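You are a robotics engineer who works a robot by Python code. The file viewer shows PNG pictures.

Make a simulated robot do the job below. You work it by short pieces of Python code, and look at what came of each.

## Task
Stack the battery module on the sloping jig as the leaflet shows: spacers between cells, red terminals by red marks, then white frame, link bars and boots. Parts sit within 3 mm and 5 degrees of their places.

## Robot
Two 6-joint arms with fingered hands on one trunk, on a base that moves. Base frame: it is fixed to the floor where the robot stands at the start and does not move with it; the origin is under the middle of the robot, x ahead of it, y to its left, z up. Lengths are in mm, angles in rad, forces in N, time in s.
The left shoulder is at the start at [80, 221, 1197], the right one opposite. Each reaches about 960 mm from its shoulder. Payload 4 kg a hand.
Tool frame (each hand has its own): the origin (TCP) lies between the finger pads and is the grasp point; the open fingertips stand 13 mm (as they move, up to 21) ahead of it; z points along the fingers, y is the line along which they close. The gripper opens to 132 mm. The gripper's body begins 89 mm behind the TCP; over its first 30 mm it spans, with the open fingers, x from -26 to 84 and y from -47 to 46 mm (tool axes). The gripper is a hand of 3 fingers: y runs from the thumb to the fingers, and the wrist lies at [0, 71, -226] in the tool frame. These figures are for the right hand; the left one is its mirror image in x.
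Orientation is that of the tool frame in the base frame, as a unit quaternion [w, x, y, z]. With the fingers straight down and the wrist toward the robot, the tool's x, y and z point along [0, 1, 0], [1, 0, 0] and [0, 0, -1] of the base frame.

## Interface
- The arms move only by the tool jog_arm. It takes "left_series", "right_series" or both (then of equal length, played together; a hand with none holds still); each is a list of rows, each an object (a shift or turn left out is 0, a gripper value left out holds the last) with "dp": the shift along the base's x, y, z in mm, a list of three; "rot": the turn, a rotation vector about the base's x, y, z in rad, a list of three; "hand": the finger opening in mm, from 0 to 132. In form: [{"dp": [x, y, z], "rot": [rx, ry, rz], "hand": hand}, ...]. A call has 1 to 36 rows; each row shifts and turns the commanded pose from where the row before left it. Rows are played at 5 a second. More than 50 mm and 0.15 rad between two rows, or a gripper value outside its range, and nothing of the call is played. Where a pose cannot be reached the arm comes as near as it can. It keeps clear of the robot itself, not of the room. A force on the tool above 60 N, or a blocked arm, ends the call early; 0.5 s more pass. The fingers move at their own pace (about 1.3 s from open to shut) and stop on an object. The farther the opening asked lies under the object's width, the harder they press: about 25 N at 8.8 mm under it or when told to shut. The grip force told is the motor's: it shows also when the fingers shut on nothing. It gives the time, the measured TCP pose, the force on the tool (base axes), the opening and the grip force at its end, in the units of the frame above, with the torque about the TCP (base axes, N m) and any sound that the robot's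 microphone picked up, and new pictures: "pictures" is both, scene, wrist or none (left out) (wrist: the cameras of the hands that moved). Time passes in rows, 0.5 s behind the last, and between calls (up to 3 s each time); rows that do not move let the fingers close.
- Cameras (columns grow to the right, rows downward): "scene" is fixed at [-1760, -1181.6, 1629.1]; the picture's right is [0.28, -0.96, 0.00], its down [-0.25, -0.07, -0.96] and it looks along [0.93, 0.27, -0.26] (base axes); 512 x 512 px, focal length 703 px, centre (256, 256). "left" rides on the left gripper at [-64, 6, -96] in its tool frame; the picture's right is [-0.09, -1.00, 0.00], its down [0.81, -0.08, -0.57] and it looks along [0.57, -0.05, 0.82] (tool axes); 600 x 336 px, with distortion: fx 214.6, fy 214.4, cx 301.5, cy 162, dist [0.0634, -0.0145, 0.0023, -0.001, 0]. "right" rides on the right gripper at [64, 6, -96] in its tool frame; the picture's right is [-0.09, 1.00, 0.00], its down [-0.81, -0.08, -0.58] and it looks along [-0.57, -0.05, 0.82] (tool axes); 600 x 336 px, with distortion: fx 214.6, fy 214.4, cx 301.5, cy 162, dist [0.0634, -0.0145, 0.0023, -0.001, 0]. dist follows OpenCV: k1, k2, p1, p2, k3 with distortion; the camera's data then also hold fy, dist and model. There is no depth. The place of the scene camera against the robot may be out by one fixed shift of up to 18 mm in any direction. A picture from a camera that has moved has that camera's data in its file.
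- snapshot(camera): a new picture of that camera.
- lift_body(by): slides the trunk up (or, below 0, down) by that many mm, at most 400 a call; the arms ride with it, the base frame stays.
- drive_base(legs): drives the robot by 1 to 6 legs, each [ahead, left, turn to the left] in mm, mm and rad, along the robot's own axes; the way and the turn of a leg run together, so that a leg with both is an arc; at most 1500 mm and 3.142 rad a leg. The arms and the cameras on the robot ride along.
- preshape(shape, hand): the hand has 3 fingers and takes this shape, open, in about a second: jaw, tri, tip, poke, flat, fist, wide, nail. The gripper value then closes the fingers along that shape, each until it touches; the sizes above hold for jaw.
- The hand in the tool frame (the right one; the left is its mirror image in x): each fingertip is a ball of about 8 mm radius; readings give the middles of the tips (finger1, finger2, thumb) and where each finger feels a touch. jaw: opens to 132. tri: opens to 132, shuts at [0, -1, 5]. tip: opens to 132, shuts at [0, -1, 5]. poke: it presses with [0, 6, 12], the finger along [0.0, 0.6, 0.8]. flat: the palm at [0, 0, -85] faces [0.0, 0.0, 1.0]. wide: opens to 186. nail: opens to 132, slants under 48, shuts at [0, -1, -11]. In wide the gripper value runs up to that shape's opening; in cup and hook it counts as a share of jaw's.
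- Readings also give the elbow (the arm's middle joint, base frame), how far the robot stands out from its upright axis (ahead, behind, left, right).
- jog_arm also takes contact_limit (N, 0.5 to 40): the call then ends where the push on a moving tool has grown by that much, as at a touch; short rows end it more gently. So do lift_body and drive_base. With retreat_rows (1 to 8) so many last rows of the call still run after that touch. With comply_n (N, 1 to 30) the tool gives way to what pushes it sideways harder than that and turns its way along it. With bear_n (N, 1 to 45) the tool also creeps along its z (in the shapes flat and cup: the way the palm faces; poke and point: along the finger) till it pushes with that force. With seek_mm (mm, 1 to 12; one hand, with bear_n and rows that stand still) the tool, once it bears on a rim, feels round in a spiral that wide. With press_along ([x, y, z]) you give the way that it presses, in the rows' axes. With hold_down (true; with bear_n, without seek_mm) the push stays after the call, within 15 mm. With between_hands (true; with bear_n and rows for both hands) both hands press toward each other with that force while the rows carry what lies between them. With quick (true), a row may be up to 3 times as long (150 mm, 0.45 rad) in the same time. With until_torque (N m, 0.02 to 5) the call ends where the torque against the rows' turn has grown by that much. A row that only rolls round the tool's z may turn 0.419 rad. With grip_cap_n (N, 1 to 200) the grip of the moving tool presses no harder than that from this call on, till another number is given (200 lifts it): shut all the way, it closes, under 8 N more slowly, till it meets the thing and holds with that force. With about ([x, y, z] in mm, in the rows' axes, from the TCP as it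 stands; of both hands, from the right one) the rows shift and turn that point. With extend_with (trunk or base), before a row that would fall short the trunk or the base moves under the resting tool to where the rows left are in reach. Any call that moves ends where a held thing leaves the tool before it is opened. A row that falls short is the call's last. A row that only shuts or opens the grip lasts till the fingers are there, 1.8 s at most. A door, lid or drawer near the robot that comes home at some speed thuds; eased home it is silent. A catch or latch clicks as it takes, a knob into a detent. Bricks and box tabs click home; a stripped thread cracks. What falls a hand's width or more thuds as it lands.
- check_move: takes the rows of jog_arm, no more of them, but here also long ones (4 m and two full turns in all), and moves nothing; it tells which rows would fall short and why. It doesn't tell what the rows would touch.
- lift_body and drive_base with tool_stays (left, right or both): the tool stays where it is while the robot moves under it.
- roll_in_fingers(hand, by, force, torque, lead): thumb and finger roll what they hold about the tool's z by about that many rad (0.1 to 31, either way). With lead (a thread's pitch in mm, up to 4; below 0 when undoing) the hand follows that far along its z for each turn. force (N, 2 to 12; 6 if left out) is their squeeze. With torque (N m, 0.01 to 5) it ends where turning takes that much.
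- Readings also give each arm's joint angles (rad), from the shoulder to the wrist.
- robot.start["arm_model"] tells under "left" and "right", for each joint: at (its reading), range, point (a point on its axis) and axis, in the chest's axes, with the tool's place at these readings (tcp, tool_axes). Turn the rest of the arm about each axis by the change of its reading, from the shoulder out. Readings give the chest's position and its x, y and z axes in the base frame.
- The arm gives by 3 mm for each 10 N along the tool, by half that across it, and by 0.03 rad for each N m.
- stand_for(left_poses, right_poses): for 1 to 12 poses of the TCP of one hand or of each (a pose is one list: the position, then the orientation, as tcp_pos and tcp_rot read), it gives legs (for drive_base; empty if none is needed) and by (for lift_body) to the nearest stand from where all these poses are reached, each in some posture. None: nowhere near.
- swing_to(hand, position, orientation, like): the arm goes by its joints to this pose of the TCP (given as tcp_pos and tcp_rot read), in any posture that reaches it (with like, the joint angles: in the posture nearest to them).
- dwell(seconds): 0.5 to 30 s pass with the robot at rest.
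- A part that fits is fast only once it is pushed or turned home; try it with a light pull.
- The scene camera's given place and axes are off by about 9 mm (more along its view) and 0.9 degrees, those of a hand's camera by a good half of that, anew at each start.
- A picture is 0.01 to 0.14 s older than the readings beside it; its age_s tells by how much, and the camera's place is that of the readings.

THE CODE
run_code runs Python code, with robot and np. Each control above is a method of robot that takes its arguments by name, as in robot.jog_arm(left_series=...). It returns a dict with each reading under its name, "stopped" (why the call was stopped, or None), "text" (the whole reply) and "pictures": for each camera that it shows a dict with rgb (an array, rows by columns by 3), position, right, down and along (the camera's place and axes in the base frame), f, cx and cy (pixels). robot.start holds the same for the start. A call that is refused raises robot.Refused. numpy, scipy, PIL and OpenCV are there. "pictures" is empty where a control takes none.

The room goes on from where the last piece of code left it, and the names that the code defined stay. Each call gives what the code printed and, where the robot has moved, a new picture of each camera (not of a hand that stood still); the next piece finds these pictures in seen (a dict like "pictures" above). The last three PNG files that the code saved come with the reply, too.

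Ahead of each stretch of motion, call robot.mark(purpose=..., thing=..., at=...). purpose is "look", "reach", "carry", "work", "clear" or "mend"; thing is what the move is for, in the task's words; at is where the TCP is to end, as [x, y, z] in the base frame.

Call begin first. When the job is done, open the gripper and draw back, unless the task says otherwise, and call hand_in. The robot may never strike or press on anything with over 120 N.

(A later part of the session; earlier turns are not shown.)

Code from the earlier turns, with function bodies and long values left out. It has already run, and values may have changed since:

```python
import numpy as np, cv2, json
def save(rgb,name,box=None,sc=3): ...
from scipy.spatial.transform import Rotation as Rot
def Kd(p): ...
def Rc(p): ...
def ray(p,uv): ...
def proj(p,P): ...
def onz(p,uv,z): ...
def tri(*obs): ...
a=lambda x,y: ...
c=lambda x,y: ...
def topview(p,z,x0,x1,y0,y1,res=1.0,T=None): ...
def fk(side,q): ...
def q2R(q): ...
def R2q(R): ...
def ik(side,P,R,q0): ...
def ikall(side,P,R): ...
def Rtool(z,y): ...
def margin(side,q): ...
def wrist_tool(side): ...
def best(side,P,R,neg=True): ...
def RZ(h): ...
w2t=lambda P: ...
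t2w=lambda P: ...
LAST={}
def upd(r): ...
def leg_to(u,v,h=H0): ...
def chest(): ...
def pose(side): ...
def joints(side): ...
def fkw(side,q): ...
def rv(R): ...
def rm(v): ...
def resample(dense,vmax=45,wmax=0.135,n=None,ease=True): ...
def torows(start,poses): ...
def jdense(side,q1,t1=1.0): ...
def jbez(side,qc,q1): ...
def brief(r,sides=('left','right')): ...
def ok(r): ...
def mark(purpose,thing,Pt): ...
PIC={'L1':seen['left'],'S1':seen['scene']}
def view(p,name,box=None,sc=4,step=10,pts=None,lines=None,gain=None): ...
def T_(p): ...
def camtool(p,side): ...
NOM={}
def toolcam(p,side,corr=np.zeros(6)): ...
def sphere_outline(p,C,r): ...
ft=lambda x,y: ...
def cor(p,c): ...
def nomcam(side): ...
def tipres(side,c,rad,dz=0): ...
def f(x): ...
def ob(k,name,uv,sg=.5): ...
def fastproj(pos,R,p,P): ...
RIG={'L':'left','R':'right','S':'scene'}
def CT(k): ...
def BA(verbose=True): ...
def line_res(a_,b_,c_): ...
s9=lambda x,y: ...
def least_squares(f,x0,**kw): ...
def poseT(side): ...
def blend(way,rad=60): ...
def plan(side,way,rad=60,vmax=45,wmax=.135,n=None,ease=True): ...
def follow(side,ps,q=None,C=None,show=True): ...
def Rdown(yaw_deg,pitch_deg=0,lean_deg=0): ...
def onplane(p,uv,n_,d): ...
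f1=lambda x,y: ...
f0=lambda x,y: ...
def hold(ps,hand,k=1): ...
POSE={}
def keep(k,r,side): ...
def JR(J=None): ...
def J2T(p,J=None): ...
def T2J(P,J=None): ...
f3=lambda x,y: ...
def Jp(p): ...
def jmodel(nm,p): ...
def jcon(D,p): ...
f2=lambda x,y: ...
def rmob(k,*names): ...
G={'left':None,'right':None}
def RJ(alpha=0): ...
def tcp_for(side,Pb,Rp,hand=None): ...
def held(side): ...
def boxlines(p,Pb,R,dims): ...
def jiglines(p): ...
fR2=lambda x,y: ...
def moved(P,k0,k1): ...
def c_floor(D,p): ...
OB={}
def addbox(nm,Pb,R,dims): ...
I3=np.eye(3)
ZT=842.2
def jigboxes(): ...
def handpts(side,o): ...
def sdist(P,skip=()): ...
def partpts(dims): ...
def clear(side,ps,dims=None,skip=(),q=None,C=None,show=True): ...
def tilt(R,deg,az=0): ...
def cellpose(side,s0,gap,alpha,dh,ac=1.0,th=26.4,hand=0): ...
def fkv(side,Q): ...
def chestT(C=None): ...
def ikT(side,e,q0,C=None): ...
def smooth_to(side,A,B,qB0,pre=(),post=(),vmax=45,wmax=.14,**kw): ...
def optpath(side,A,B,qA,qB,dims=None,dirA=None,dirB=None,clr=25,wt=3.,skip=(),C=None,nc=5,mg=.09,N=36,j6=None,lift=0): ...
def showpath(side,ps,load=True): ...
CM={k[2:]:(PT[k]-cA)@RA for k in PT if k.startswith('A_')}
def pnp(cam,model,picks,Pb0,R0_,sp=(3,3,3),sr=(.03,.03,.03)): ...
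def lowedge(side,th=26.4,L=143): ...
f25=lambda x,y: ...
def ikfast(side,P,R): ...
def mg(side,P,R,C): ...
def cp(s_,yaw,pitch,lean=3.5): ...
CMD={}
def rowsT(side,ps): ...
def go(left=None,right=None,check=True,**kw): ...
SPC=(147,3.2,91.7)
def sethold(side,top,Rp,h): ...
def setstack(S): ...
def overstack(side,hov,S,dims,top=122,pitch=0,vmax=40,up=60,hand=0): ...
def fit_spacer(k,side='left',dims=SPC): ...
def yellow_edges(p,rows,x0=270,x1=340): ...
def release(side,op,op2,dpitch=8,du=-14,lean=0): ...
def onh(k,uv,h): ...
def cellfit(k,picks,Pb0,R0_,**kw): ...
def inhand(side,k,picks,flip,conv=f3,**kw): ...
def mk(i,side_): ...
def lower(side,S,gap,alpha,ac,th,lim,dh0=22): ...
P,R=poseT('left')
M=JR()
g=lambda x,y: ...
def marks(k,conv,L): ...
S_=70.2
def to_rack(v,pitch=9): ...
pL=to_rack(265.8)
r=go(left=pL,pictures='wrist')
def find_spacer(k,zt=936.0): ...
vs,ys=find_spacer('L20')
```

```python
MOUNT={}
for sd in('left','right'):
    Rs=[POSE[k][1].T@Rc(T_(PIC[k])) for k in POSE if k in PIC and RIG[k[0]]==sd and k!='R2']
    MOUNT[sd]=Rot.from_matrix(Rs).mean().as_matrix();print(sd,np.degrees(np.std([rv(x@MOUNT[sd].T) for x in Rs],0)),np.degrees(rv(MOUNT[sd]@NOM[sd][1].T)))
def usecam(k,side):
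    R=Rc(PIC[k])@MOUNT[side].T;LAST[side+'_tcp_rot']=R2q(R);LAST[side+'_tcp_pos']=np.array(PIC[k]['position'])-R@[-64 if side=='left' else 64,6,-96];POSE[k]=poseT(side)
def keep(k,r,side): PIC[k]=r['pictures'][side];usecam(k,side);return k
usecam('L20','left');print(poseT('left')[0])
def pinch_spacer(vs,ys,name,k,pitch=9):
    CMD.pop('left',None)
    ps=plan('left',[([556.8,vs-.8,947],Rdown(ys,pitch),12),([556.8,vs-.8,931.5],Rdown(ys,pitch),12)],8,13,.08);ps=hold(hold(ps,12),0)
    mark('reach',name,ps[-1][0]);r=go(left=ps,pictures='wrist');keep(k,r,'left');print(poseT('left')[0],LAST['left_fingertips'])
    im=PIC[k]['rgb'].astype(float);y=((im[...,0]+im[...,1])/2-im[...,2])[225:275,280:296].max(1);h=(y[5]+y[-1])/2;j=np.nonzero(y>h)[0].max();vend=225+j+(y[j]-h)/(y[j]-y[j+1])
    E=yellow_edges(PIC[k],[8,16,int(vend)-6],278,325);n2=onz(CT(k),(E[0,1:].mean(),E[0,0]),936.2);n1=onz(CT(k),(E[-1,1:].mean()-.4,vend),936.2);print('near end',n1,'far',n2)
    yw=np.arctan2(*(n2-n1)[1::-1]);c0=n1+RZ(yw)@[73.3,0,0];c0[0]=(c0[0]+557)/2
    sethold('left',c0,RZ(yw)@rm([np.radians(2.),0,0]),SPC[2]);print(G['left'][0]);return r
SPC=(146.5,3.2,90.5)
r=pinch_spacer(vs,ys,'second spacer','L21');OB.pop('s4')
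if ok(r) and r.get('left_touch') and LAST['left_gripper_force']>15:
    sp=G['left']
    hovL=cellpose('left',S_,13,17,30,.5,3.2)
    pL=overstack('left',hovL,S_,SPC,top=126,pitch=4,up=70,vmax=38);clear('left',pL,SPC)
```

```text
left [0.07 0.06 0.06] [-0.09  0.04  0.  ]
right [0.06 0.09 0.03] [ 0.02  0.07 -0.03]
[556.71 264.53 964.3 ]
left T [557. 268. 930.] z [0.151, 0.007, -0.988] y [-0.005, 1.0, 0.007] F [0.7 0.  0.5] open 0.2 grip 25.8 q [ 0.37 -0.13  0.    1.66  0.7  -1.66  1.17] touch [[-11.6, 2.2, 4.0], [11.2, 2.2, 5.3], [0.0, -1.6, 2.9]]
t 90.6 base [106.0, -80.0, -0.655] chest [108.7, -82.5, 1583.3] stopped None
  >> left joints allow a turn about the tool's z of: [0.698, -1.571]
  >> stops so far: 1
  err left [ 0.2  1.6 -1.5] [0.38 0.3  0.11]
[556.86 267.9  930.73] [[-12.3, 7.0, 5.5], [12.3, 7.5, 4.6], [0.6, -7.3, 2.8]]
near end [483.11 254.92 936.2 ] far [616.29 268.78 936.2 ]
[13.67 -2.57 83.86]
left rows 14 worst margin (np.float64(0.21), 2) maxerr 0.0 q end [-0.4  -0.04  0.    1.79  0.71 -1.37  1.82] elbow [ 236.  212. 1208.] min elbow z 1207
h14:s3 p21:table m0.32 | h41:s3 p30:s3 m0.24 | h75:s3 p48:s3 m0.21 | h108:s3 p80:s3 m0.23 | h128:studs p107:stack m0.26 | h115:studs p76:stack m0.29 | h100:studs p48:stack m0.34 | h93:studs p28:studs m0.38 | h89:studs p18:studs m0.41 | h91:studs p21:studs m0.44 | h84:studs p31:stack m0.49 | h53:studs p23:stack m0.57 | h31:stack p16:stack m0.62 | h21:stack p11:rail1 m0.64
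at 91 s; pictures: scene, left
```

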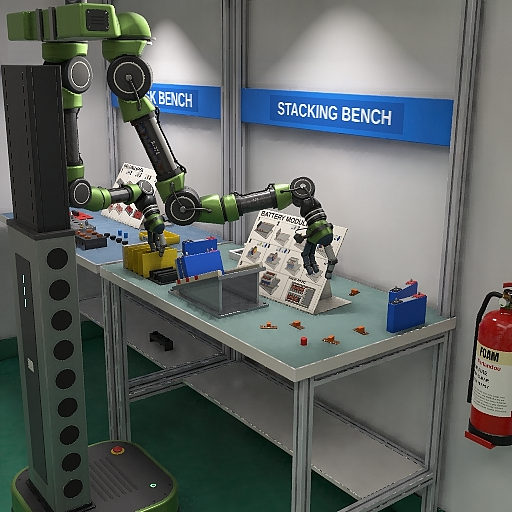

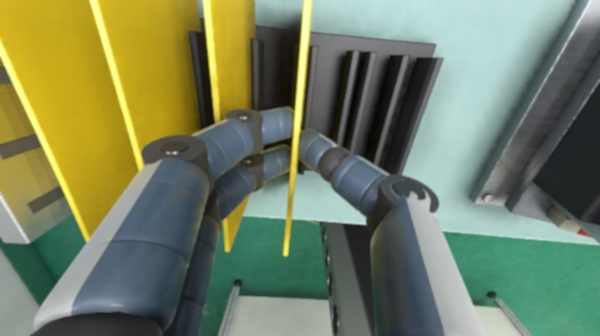

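```python
def seat_spacer(k):
    im=PIC[k]['rgb'].astype(float);y=((im[...,0]+im[...,1])/2-im[...,2])[225:275,280:296].max(1);h=(y[5]+y[-1])/2;j=np.nonzero(y>h)[0].max();vend=225+j+(y[j]-h)/(y[j]-y[j+1])
    E=yellow_edges(PIC[k],[8,16,int(vend)-6],268,328);assert len(E)==3;n2=onz(CT(k),(E[0,1:].mean(),E[0,0]),936.2);n1=onz(CT(k),(E[-1,1:].mean()-.4,vend),936.2);print('near end',n1,'far',n2)
    yw=np.arctan2(*(n2-n1)[1::-1]);c0=n1+RZ(yw)@[73.3,0,0];c0[0]=(c0[0]+557)/2
    sethold('left',c0,RZ(yw)@rm([np.radians(-3.),0,0]),SPC[2]);print(G['left'][0])
def pinch_spacer(vs,ys,name,k,pitch=9):
    CMD.pop('left',None)
    ps=plan('left',[([556.8,vs-1.2,947],Rdown(ys,pitch),12),([556.8,vs-1.2,931.5],Rdown(ys,pitch),12)],8,13,.08);ps=hold(hold(ps,12),0)
    mark('reach',name,ps[-1][0]);r=go(left=ps,pictures='wrist');keep(k,r,'left');print(poseT('left')[0],LAST['left_fingertips']);seat_spacer(k);return r
seat_spacer('L21')
hovL=cellpose('left',S_,13,17,30,.5,3.2)
pL=overstack('left',hovL,S_,SPC,top=126,pitch=4,up=70,vmax=38);clear('left',pL,SPC)
mark('carry','second spacer',pL[-1][0])
r=go(left=pL,pictures='wrist');keep('L22',r,'left');fit_spacer('L22');lowedge('left',3.2,146.5)
view(PIC['L22'],'a.png',(150,0,510,290),5,20)
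```

```text
near end [481.95 268.36 936.2 ] far [616.29 268.78 936.2 ]
[13.7  -4.37 83.77]
left rows 14 worst margin (np.float64(0.22), 2) maxerr 0.0 q end [-0.48 -0.02  0.    1.79  0.57 -1.32  1.99] elbow [ 241.  207. 1208.] min elbow z 1207
h14:s3 p21:table m0.32 | h41:s3 p37:s3 m0.24 | h76:s3 p57:s3 m0.22 | h109:s3 p87:s3 m0.25 | h126:studs p110:stack m0.29 | h113:studs p79:stack m0.34 | h99:studs p50:stack m0.38 | h92:studs p29:studs m0.42 | h88:studs p19:studs m0.45 | h92:studs p21:studs m0.47 | h87:studs p31:stack m0.52 | h57:studs p23:stack m0.60 | h35:stack p16:stack m0.66 | h25:stack p11:rail1 m0.68
left T [ 579.4  -22.4 1019.5] z [0.148, -0.002, -0.989] y [-0.007, 1.0, -0.003] F [ 0.5 -0.5  0.2] open 0.2 grip 24.6 q [-0.47 -0.02  0.    1.8   0.56 -1.33  1.99] touch [[-11.9, 1.9, 4.1], [10.1, 1.9, 5.2], [-0.3, -0.6, 2.8]]
t 94.2 base [106.0, -80.0, -0.655] chest [107.8, -83.3, 1584.1] stopped None
  >> left joints allow a turn about the tool's z of: [1.047, -0.698]
  >> stops so far: 1
  err left [-0.6 -0.6  1.9] [ 0.19  0.27 -0.01]
spacer: shift 0.4 tilt -2.4 yaw -0.1 dth 0.1 rms 0.17
[13.67 -7.34 83.54]
foot corners (near-down, near-up, far-down, far-up) [[-72.5, 86.2, 30.5], [-72.5, 89.3, 29.7], [74.0, 86.4, 30.1], [74.0, 89.5, 29.3]] alpha 14.8
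at 94 s; pictures: scene, left, a.png
```

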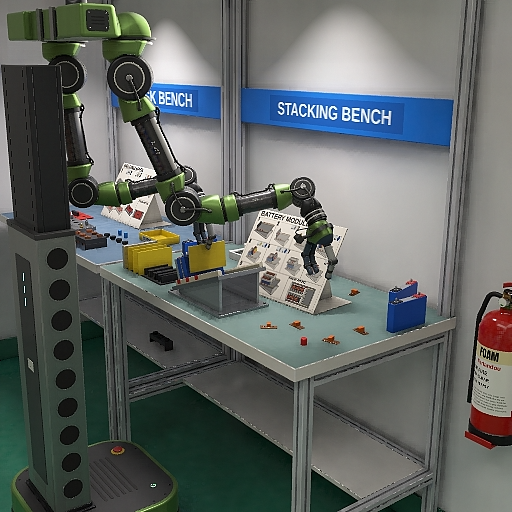

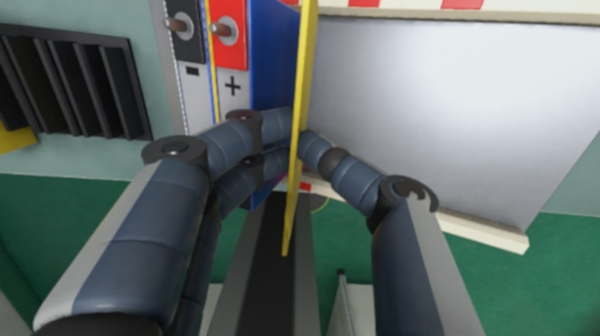

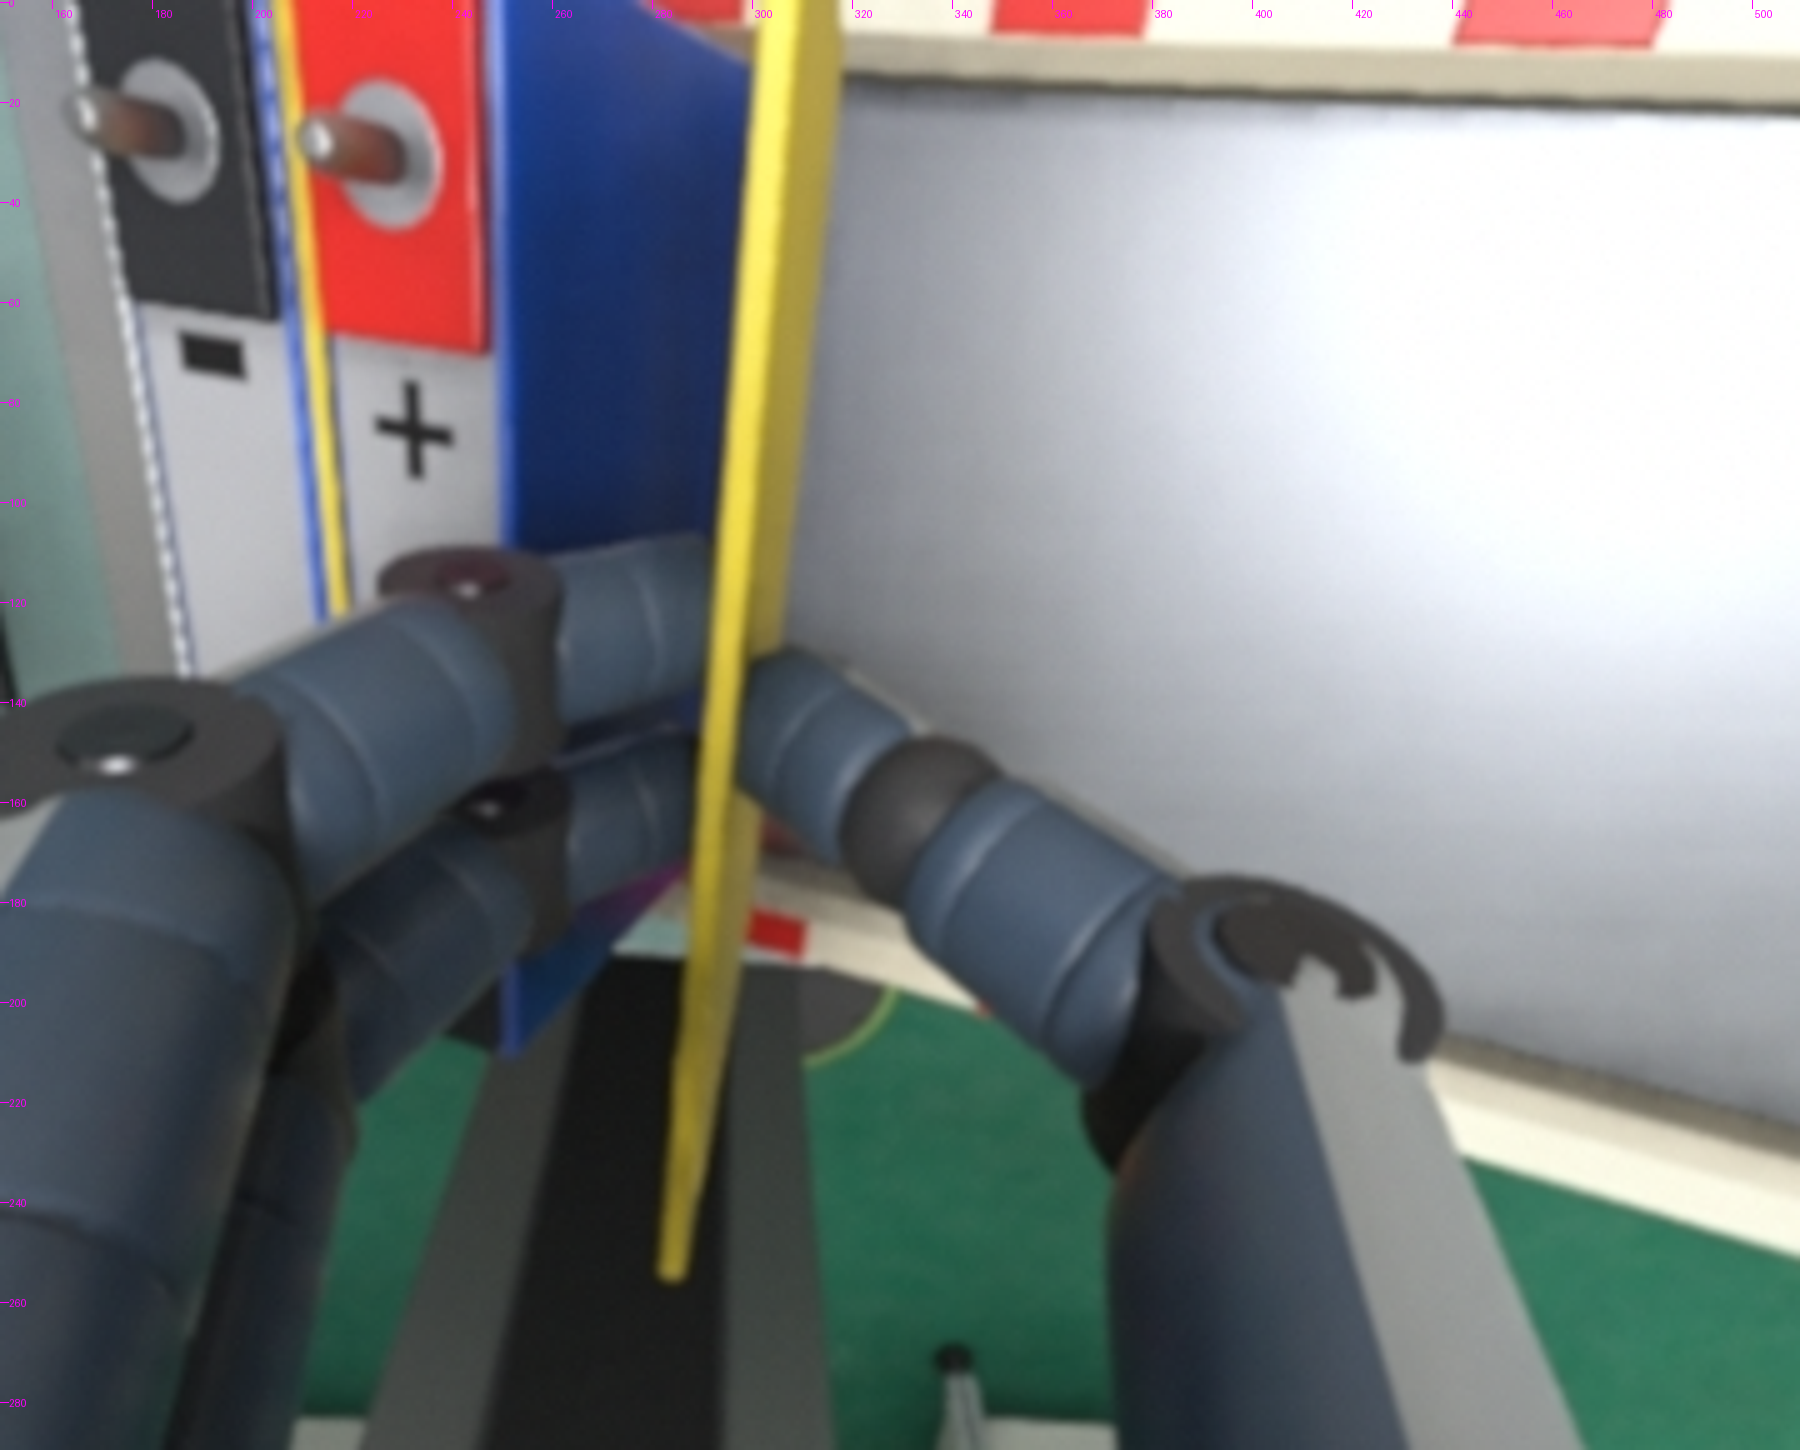

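```python
g5=lambda x,y:(x/5+149.5,y/5-.5)
p2=onh('L22',g5(390,155),90.5);print(p2,onh('L22',g5(169,131),90.5),onh('L22',g5(510,1055),89));off=marks('L22',g5,[(4,-1,(990,33)),(4,1,(1145,38)),(6,-1,(1452,45)),(6,1,(1655,49)),(3,1,(808,925))])
S_=max(p2[1]+13.6,70.2+off[1]);print(S_);setstack(S_)
pL=lower('left',S_,1.0,17.3,p2[0]-52.5+.3,3.2,4)
mark('carry','second spacer',pL[-1][0])
r=go(left=pL,contact_limit=4,pictures='wrist');keep('L23',r,'left');fit_spacer('L23');lowedge('left',3.2,146.5);print(w2t(LAST['left_moment']))
```

```text
[53.17 56.   90.5 ] [53.18 25.36 90.5 ] [-72.55  69.02  89.  ]
marks off [[1.0, 1.0], [1.0, 0.9], [0.9, 0.6], [0.9, 1.0], [0.9, 0.5]]
71.00897919319537
left rows 11 worst margin (np.float64(0.68), 0) maxerr 0.0 q end [-0.5  -0.01  0.    1.68  0.53 -1.24  1.96] elbow [ 244.  203. 1209.] min elbow z 1209
h21:stack p11:stack m0.68 | h18:stack p8:stack m0.68 | h15:stack p5:stack m0.69 | h12:stack p3:stack m0.70 | h10:stack p2:stack m0.70 | h8:stack p1:stack m0.71 | h6:stack p1:stack m0.72 | h5:stack p1:stack m0.74 | h3:stack p1:stack m0.75 | h2:stack p2:stack m0.76 | h-0:stack p5:stack m0.77
left T [579.7 -24.5 984.1] z [0.154, 0.036, -0.987] y [-0.008, 0.999, 0.035] F [-0.4  1.3 -0.4] open 0.1 grip 24.6 q [-0.5  -0.02  0.    1.71  0.53 -1.25  1.97] touch [[-11.1, 1.7, 4.3], [11.8, 1.2, 4.2], [0.3, -0.8, 3.5]]
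t 97.1 base [106.0, -80.0, -0.655] chest [108.0, -83.2, 1584.1] stopped stopped in row 11 (left hand): the force on the tool changed by as much as was asked; the commanded pose now lies on the row's line, as far along as the tool got
  >> left joints allow a turn about the tool's z of: [1.222, -0.698]
  >> stops so far: 1
  >> stopped in row 11 (left hand): the force on the tool changed by as much as was asked; the commanded pose now lies on the row's line, as far along as the tool got
spacer: shift -0.2 tilt 0.9 yaw 0.0 dth 0.3 rms 3.59
[13.68 -6.29 83.63]
foot corners (near-down, near-up, far-down, far-up) [[-72.8, 72.1, -1.4], [-72.8, 75.2, -2.3], [73.7, 72.5, -1.4], [73.7, 75.5, -2.4]] alpha 17.7
[ 0.01 -0.   -0.01]
at 97 s; pictures: scene, left
```

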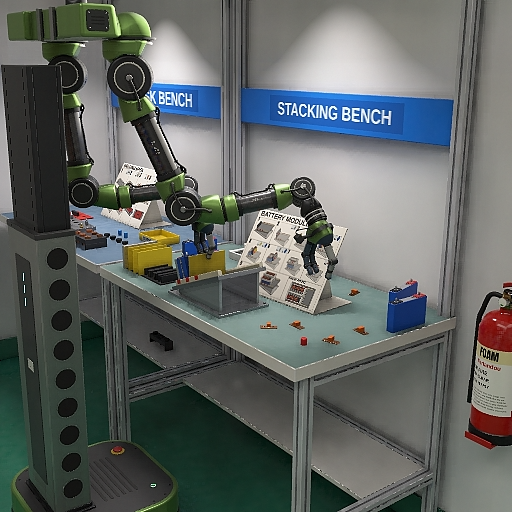

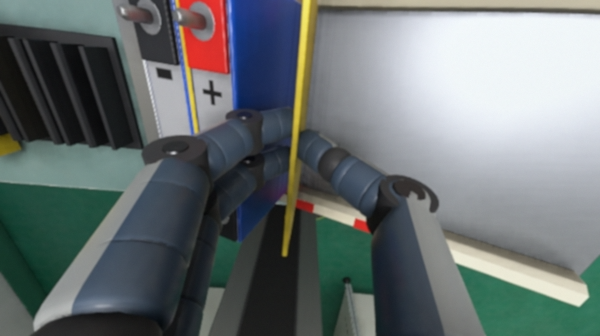

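```python
def release_then(side,op,way,rads,vmax=42,wmax=.1):
    P,R=poseT(side);M=JR();up=R@G[side][1][:,2];CMD.pop(side,None)
    a_=resample(blend([(P,R,op),(P+up*7+M@[0,0,4],R,op),(P+up*8+M@[0,0,24],R,op)],8),12,.08,ease=False)
    return [(P,R,op)]*2+a_+resample(blend([a_[-1],(P+M@[-6,4,70],tilt(R,4),op)]+list(way),rads),vmax,wmax)
def rack_way(v,pitch=10,op=12): return [([558,min(150,v-60),1040],Rdown(.3,14,3),op+2),([556.7,v-3,1000],Rdown(.3,13),op),([556.7,v-1.2,964],Rdown(.3,pitch+1),op)]
S_=73.4;setstack(S_)
pL=release_then('left',10,rack_way(305.8),[25,60,25]);clear('left',pL)
mark('reach','third spacer',pL[-1][0])
r=go(left=pL,pictures='wrist');keep('L24',r,'left');vs,ys=find_spacer('L24')
```

```text
left rows 16 worst margin (np.float64(0.2), 13) maxerr 0.0 q end [ 0.48 -0.12  0.    1.73  0.71 -1.77  1.12] elbow [ 208.  217. 1208.] min elbow z 1208
h-1:stack m0.76 | h-1:stack m0.76 | h4:stack m0.73 | h8:stack m0.70 | h15:stack m0.67 | h28:studs m0.65 | h42:studs m0.59 | h46:studs m0.55 | h57:studs m0.52 | h78:studs m0.45 | h103:stack m0.38 | h100:s3 m0.31 | h70:s3 m0.25 | h50:s3 m0.20 | h28:s3 m0.22 | h15:s3 m0.24
left T [557.3 306.4 966.5] z [0.197, 0.002, -0.98] y [-0.004, 1.0, 0.001] F [ 0.5  0.4 -0.3] open 11.2 grip 0.0 q [ 0.49 -0.12  0.    1.75  0.71 -1.78  1.11] touch None
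t 101.4 base [106.0, -80.0, -0.655] chest [108.3, -83.6, 1583.5] stopped None
  >> left joints allow a turn about the tool's z of: [0.524, -1.745]
  >> stops so far: 1
  err left [0.6 1.8 2.5] [ 0.08 -0.36 -0.09]
spacer v 306.0 yaw 0.35 width px [7.  7.  7.3 7.5 8.  8.1 8.2 8.1 7.9 7.7 7.7 4.4 4.5 4.5 4.5 4.9]
at 101 s; pictures: scene, left
```

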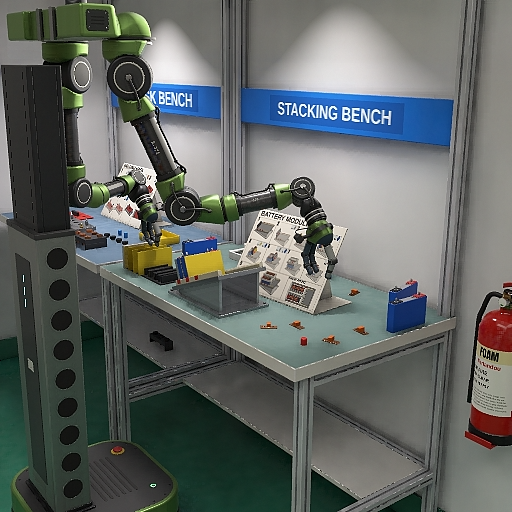

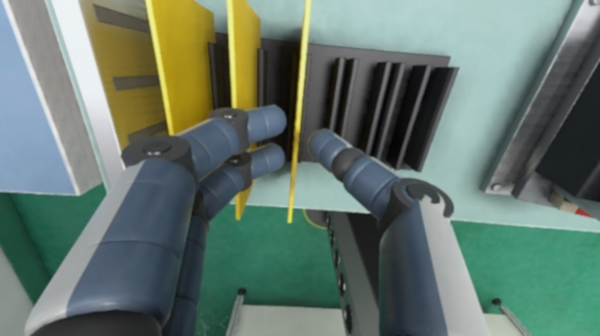

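```python
r=pinch_spacer(vs,ys,'third spacer','L25',pitch=10);OB.pop('s3')
def drive(u,v,**kw):
    r=brief(robot.drive_base(legs=[leg_to(u,v)],**kw));CMD.clear();return r
if ok(r) and r.get('left_touch') and LAST['left_gripper_force']>15:
    P,R=poseT('left');pL=plan('left',[(P+[0,0,45],R,0),(P+[0,-25,72],tilt(R,2),0)],20,28);clear('left',pL,SPC)
    mark('carry','third spacer',pL[-1][0]);r=go(left=pL)
    if r and ok(r):
        mark('reach','third cell',poseT('right')[0]+[252,-115,0]);r=drive(385,-115)
```

```text
left T [556.4 303.9 929.2] z [0.173, 0.004, -0.985] y [-0.004, 1.0, 0.004] F [-0.6  0.7  0.1] open 0.3 grip 24.9 q [ 0.47 -0.1   0.    1.63  0.69 -1.71  1.07] touch [[-12.2, 1.1, 4.9], [11.1, 1.9, 4.9], [-0.2, -1.1, 3.8]]
t 103.4 base [106.0, -80.0, -0.655] chest [108.4, -83.4, 1583.4] stopped None
  >> left joints allow a turn about the tool's z of: [0.698, -1.745]
  >> stops so far: 1
  err left [-0.4 -0.9 -2.3] [ 0.21  0.02 -0.09]
[555.28 303.78 929.19] [[-12.0, 6.8, 5.3], [12.4, 7.1, 5.7], [0.2, -7.1, 4.1]]
near end [481.83 303.78 936.2 ] far [614.53 304.56 936.2 ]
[13.55 -4.81 82.23]
left rows 3 worst margin (np.float64(0.21), 1) maxerr 0.0 q end [ 0.41 -0.16  0.    1.88  0.73 -1.79  1.23] elbow [ 193.  211. 1208.] min elbow z 1207
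h22:s2 p30:table m0.25 | h45:s2 p48:s2 m0.21 | h72:s2 p66:s2 m0.21
left T [ 556.3  280.2 1001.2] z [0.201, 0.007, -0.979] y [-0.002, 1.0, 0.007] F [-0.   0.4 -1.1] open 0.3 grip 24.9 q [ 0.41 -0.16  0.    1.89  0.73 -1.8   1.23] touch [[-11.9, 2.0, 3.0], [10.8, 2.5, 5.5], [-0.1, -0.9, 4.0]]
t 104.6 base [106.0, -80.0, -0.655] chest [107.3, -84.0, 1583.9] stopped None
  >> left joints allow a turn about the tool's z of: [0.349, -1.571]
  >> stops so far: 1
  err left [1.1 1.4 0. ] [ 0.08  0.29 -0.14]
left T [ 807.3  164.5 1002.4] z [0.204, 0.007, -0.979] y [-0.006, 1.0, 0.006] F [-0.   0.4  0.5] open 0.3 grip 25.4 q [ 0.41 -0.16  0.    1.89  0.73 -1.8   1.23] touch [[-12.6, 1.4, 4.3], [10.9, 2.4, 4.8], [-0.3, -1.0, 4.5]]
right T [ 891.2 -652.4 1042.7] z [0.07, -0.001, -0.998] y [-0.004, 1.0, -0.002] F [-0.  -0.1 -0.6] open 45.6 grip 0.0 q [ 0.54  0.26  0.    1.52 -0.56 -1.36 -2.09] touch None
t 107.5 base [234.7, -325.9, -0.654] chest [236.9, -327.6, 1583.2] stopped None
  >> stops so far: 1
at 108 s; pictures: scene, right, left
```

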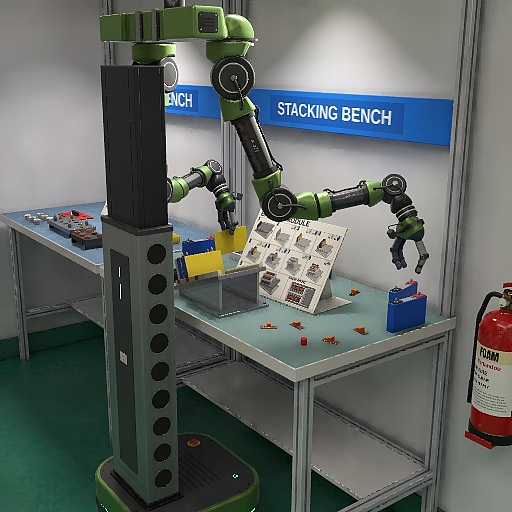

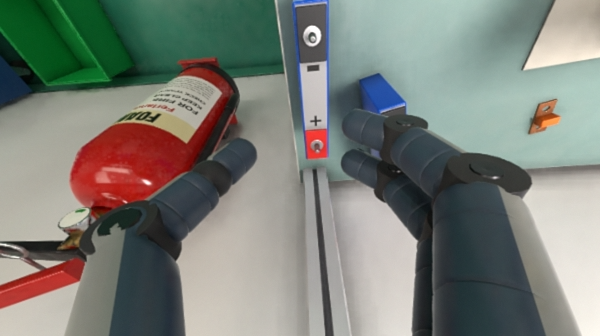

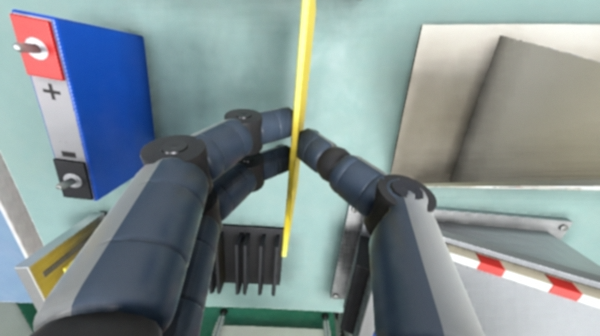

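```python
PIC['R8']=seen['right'];usecam('R8','right');PIC['L26']=seen['left'];usecam('L26','left')
view(PIC['R8'],'a.png',(270,0,430,190),8,20);view(PIC['R8'],'b.png',(480,0,600,190),8,20)
```

```text
at 108 s; pictures: a.png, b.png
```

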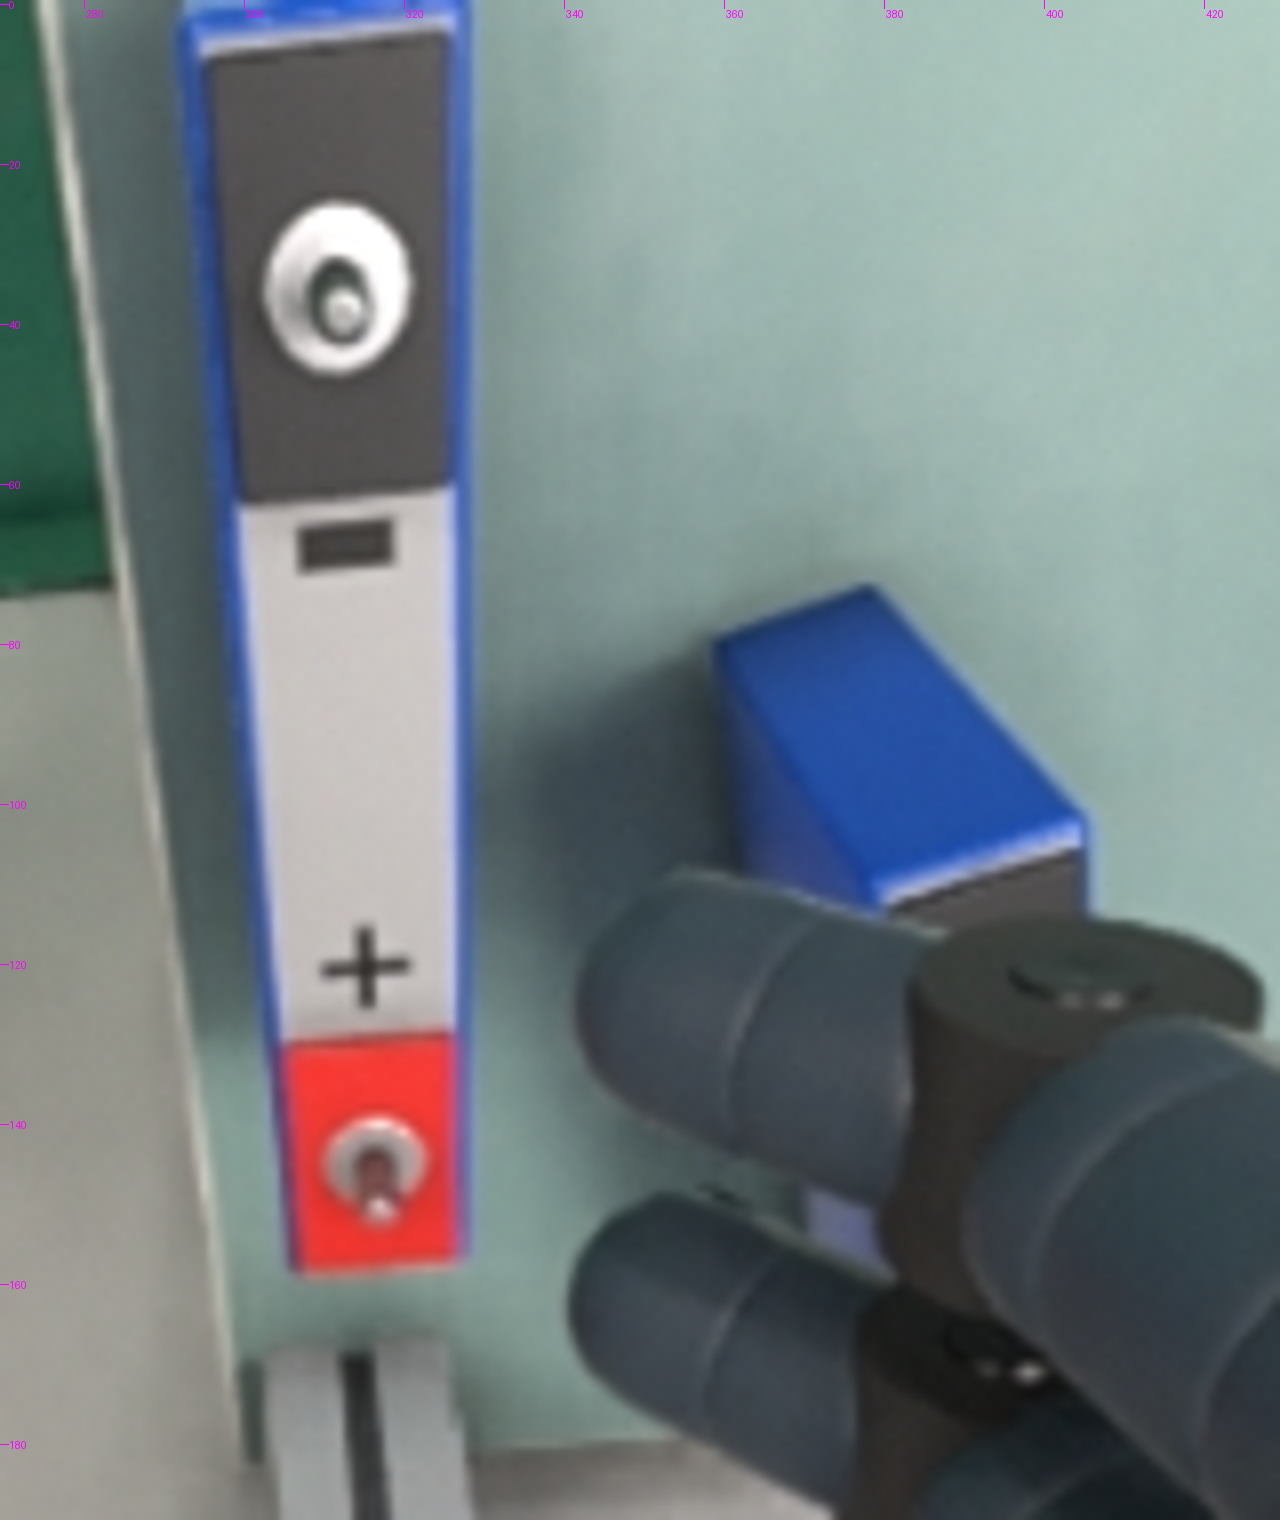

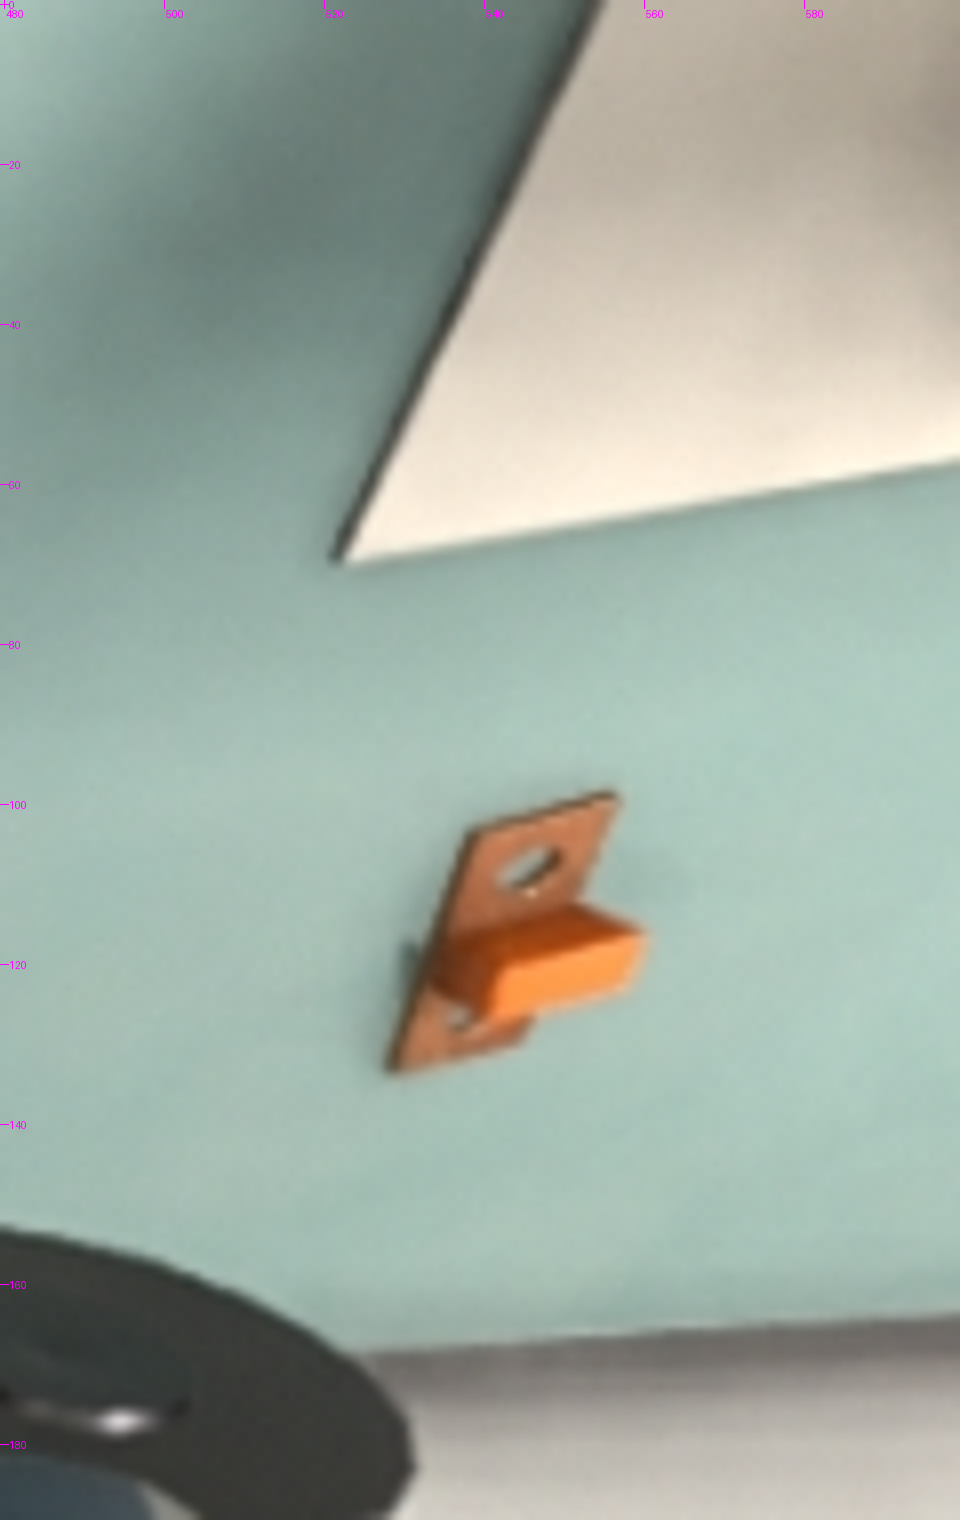

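```python
g=lambda x,y:(x/8+269.5,y/8-.5)
def cellfit(k,picks,Pb0,R0_,conv=f3,**kw): 
    Pb,Rp=pnp(CT(k),CM,{a_:conv(*u) for a_,u in picks.items()},np.array(Pb0,float),R0_,**kw);yw=np.degrees(np.arctan2(Rp[1,0],Rp[0,0]));print('cell at',Pb,'yaw %.2f'%yw);return Pb,yw
Pb,yw=cellfit('R8',dict(pb=(338,288),sb=(342,310),bir=(240,507),bil=(452,486),minus=(346,546),plus=(366,968),rir=(283,1042),ril=(455,1031),pr=(375,1162),sr=(380,1210)),[906,-636,ZT],RZ(.02),g,sp=(9,9,1.5),sr=(.003,.003,.1))
print('C',[onz(CT('R8'),g(*u),z) for u,z in[((714,640),ZT),((875,585),ZT),((870,885),ZT+89),((1087,815),ZT+89)]])
g2=lambda x,y:(x/8+479.5,y/8-.5)
K5=np.array([onz(CT('R8'),g2(*u),ZT+2.5) for u in[(472,830),(618,793),(522,1042),(392,1074)]]);print('link5',K5,K5.mean(0),'stand corner',onz(CT('R8'),g2(340,565),ZT+3))
CELL=(146,27,90)
addbox('C',[991,-546,ZT],RZ(np.radians(15)),(146,27,104));addbox('leafstand',[828,-165,ZT],I3,(175,455,8))
Pg=np.array([Pb[0],Pb[1]+.8,ZT+81]);Rg=Rdown(yw,-5)
pR=plan('right',[(Pg+[-2,-1,50],Rg,42),(Pg+[0,-1,20],Rg,40),(Pg,Rg,39)],[25,10],24,.08);pR=hold(hold(pR,39),0)
clear('right',pR,skip=('B',));BPOS=(Pb,yw)
```

```text
pnp shift [ 4.   -1.66 -0.6 ] rot deg [ 0.01  0.   -0.9 ] rms px 0.21
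cell at [ 910.03 -637.56  841.6 ] yaw 0.24
C [array([ 927.81, -574.43,  842.2 ]), array([ 921.5 , -549.62,  842.2 ]), array([ 927.8 , -574.46,  931.2 ]), array([ 920.98, -549.96,  931.2 ])]
link5 [[ 983.33 -328.42  844.7 ]
 [ 978.58 -308.68  844.7 ]
 [1028.54 -293.87  844.7 ]
 [1033.8  -313.08  844.7 ]] [1006.06 -311.01  844.7 ] stand corner [ 935.02 -375.66  845.2 ]
right rows 9 worst margin (np.float64(0.65), 0) maxerr 0.0 q end [ 0.46  0.44  0.    0.91 -0.72 -1.17 -1.84] elbow [ 637. -422. 1260.] min elbow z 1234
h85:C m0.65 | h64:C m0.67 | h44:C m0.69 | h28:C m0.72 | h15:C m0.77 | h10:C m0.81 | h7:C m0.84 | h7:C m0.84 | h15:C m0.84
at 108 s; pictures: none, as the robot has not moved
```

```python
addbox('C',[995.2,-543.5,ZT],RZ(np.radians(14.8)),(146,27,104))
mark('reach','third cell',Pg)
r=go(right=pR,pictures='wrist');keep('R9',r,'right');print(LAST['right_fingertips']);OB.pop('B')
view(PIC['R9'],'a.png',(200,0,400,290),5,20)
```

```text
right T [ 910.8 -637.3  920.1] z [-0.088, 0.004, -0.996] y [-0.006, 1.0, 0.004] F [ 1.7 -0.8 -0.4] open 24.9 grip 25.1 q [ 0.46  0.43  0.    0.93 -0.71 -1.17 -1.84] touch [[12.4, 13.0, 4.6], [-11.4, 12.7, 4.9], [0.4, -14.8, 2.3]]
t 111.3 base [234.7, -325.9, -0.654] chest [238.3, -331.1, 1583.9] stopped None
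  >> right joints allow a turn about the tool's z of: [0.698, -0.873]
  >> stops so far: 1
  err right [ 0.7 -0.6 -3.1] [0.24 0.04 0.09]
[[11.7, 17.8, 4.9], [-12.4, 18.2, 4.9], [-0.2, -19.7, 2.6]]
at 111 s; pictures: scene, right, a.png
```

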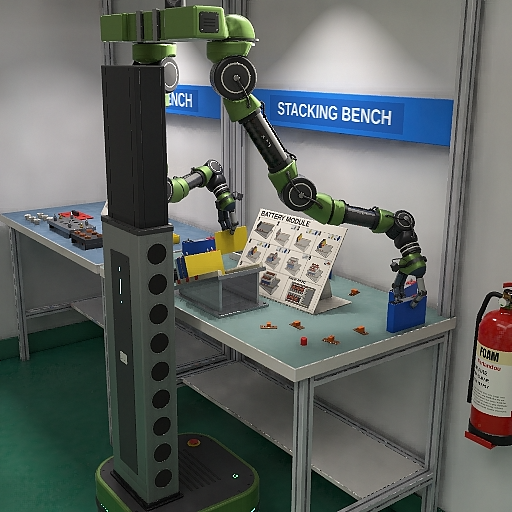

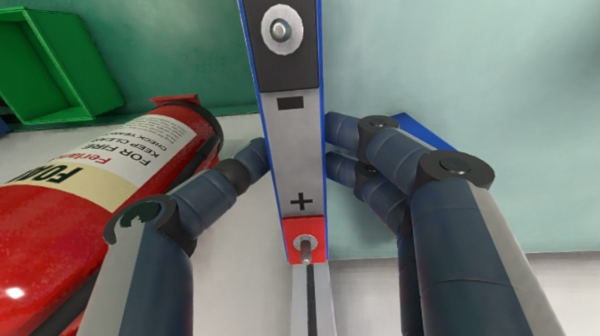

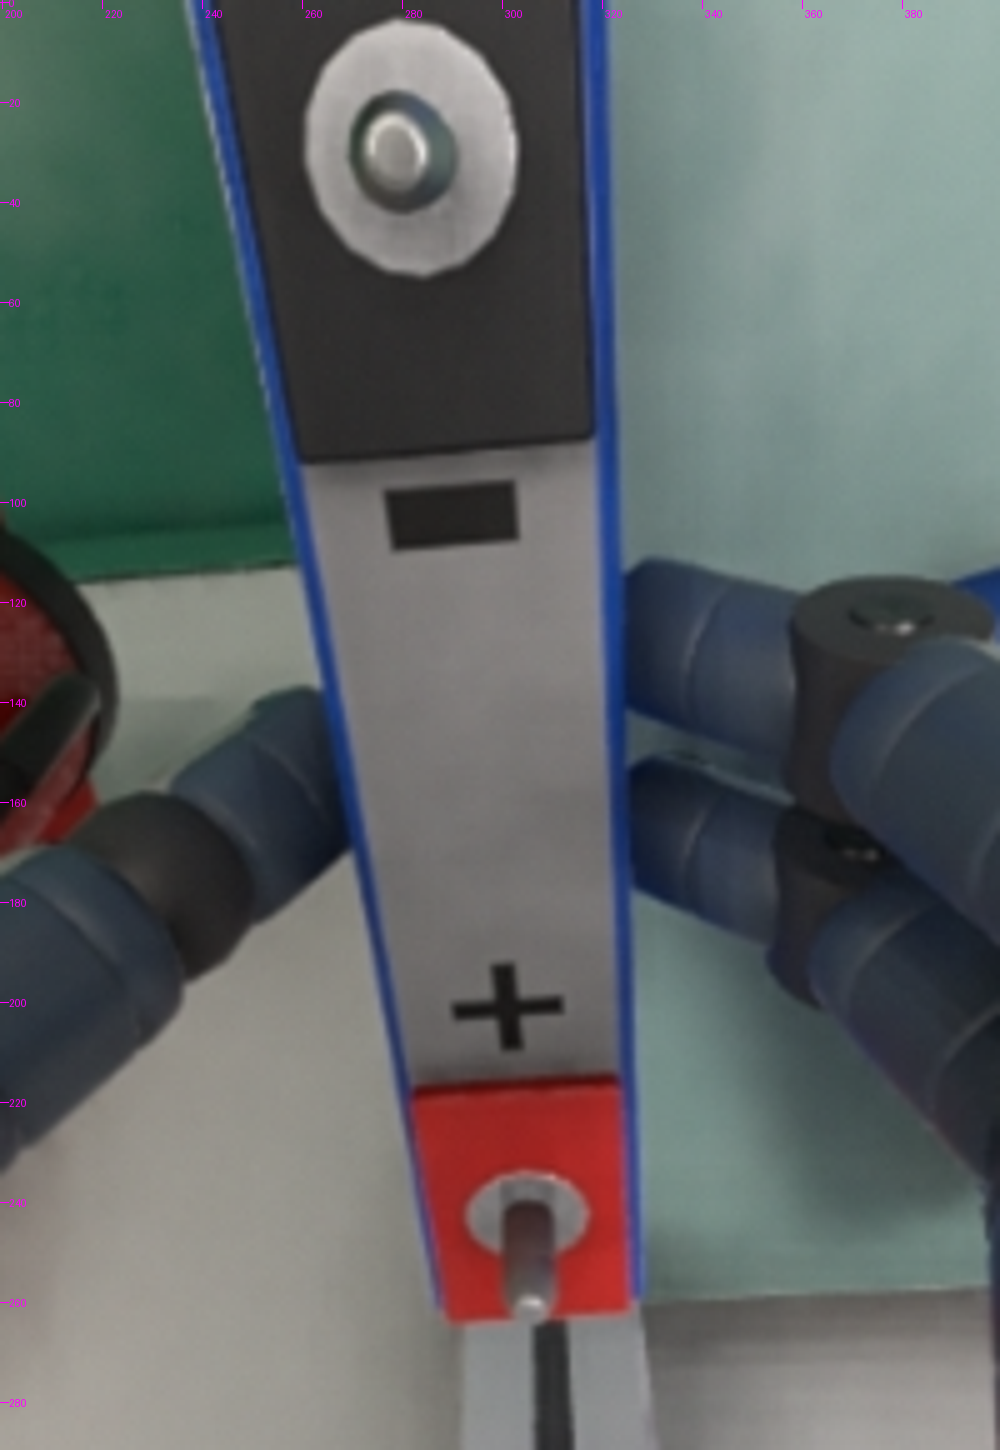

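```python
g=lambda x,y:(x/5+199.5,y/5-.5)
sethold('right',[Pb[0],Pb[1],ZT+90],RZ(np.radians(yw+180)),90)
inhand('right','R9',dict(pb=(412,148),sb=(394,152),bir=(301,465),bil=(595,437),minus=(452,516),plus=(508,1008),rir=(413,1094),ril=(620,1083),pr=(527,1214),sr=(531,1307)),True,g,sp=(3,3,3),sr=(.01,.004,.03))
def qfor(side,e,C=None):
    Ct,Rb=chestT(C);return ikfast(side,Rb.T@(e[0]-Ct),Rb.T@e[1])[0]
hov=cellpose('right',S_,13,17.5,32,.5,27);print(qfor('right',hov))
P,R=poseT('right')
pR=smooth_to('right',(P+[0,0,22],R,0),hov,qfor('right',hov),dims=CELL,dirA=[-.5,0,1],dirB=[0,.5,-1],j6=-1.9,lift=.5,clr=33,nc=6)
clear('right',pR,CELL);showpath('right',pR)
```

```text
pnp shift [ 0.24 -0.15  1.04] rot deg [0.27 0.09 0.13] rms px 0.31
in tool [-5.19 -0.62 79.16] top [  2.37  -0.68 -10.52]
[-1.21 -0.32  0.    2.1   0.17 -1.15  2.72]
right rows 32 worst margin (np.float64(0.07), 11) maxerr 0.0 q end [-1.21 -0.32  0.    2.1   0.17 -1.15  2.73] elbow [ 440. -414. 1216.] min elbow z 1207
h20:C p23:table m0.78 | h19:C p31:C m0.69 | h21:C p10:C m0.60 | h40:C p-6:C m0.52 | h60:C p-8:C m0.44 | h80:C p2:C m0.36 | h76:leaflet p25:C m0.29 | h61:leaflet p47:postR m0.22 | h51:leaflet p54:wall m0.16 | h46:leaflet p52:wall m0.11 | h47:leaflet p44:wall m0.08 | h36:leaflet p34:wall m0.07 | h29:leaflet p28:wall m0.07 | h30:leaflet p27:wall m0.08 | h30:leaflet p30:wall m0.09 | h34:leaflet p34:wall m0.10 | h49:leaflet p45:wall m0.10 | h69:leaflet p60:wall m0.10 | h90:leaflet p74:leaflet m0.09 | h108:leaflet p65:leaflet m0.09 | h116:leaflet p57:leaflet m0.10 | h119:leaflet p55:leaflet m0.13 | h120:leaflet p58:leaflet m0.16 | h123:leaflet p58:leaflet m0.15 | h128:leaflet p53:leaflet m0.16 | h136:leaflet p48:leaflet m0.18 | h148:leaflet p59:leaflet m0.22 | h121:stack p68:stack m0.27 | h88:studs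 p45:stack m0.32 | h58:stack p27:stack m0.39 | h37:stack p17:stack m0.33 | h28:stack p13:rail1 m0.28
911,-636,944 t0; 923,-618,962 t5; 933,-600,981 t9; 941,-582,1000 t14; 947,-566,1020 t18; 951,-550,1041 t23; 954,-534,1061 t27; 957,-519,1080 t32; 960,-503,1097 t35; 967,-482,1110 t39; 979,-450,1115 t41; 993,-408,1112 t43; 1002,-365,1108 t43; 1006,-321,1107 t44; 1002,-278,1117 t46; 988,-246,1142 t49; 968,-225,1173 t53; 946,-212,1202 t55; 922,-200,1227 t56; 899,-187,1243 t55; 877,-171,1249 t53; 854,-154,1245 t49; 829,-135,1234 t44; 803,-117,1216 t40; 774,-100,1193 t34; 743,-84,1166 t29; 712,-69,1138 t23; 680,-57,1110 t17; 648,-47,1081 t12; 615,-40,1053 t6; 589,-36,1032 t3; 577,-34,1022 t3
at 111 s; pictures: none, as the robot has not moved
```

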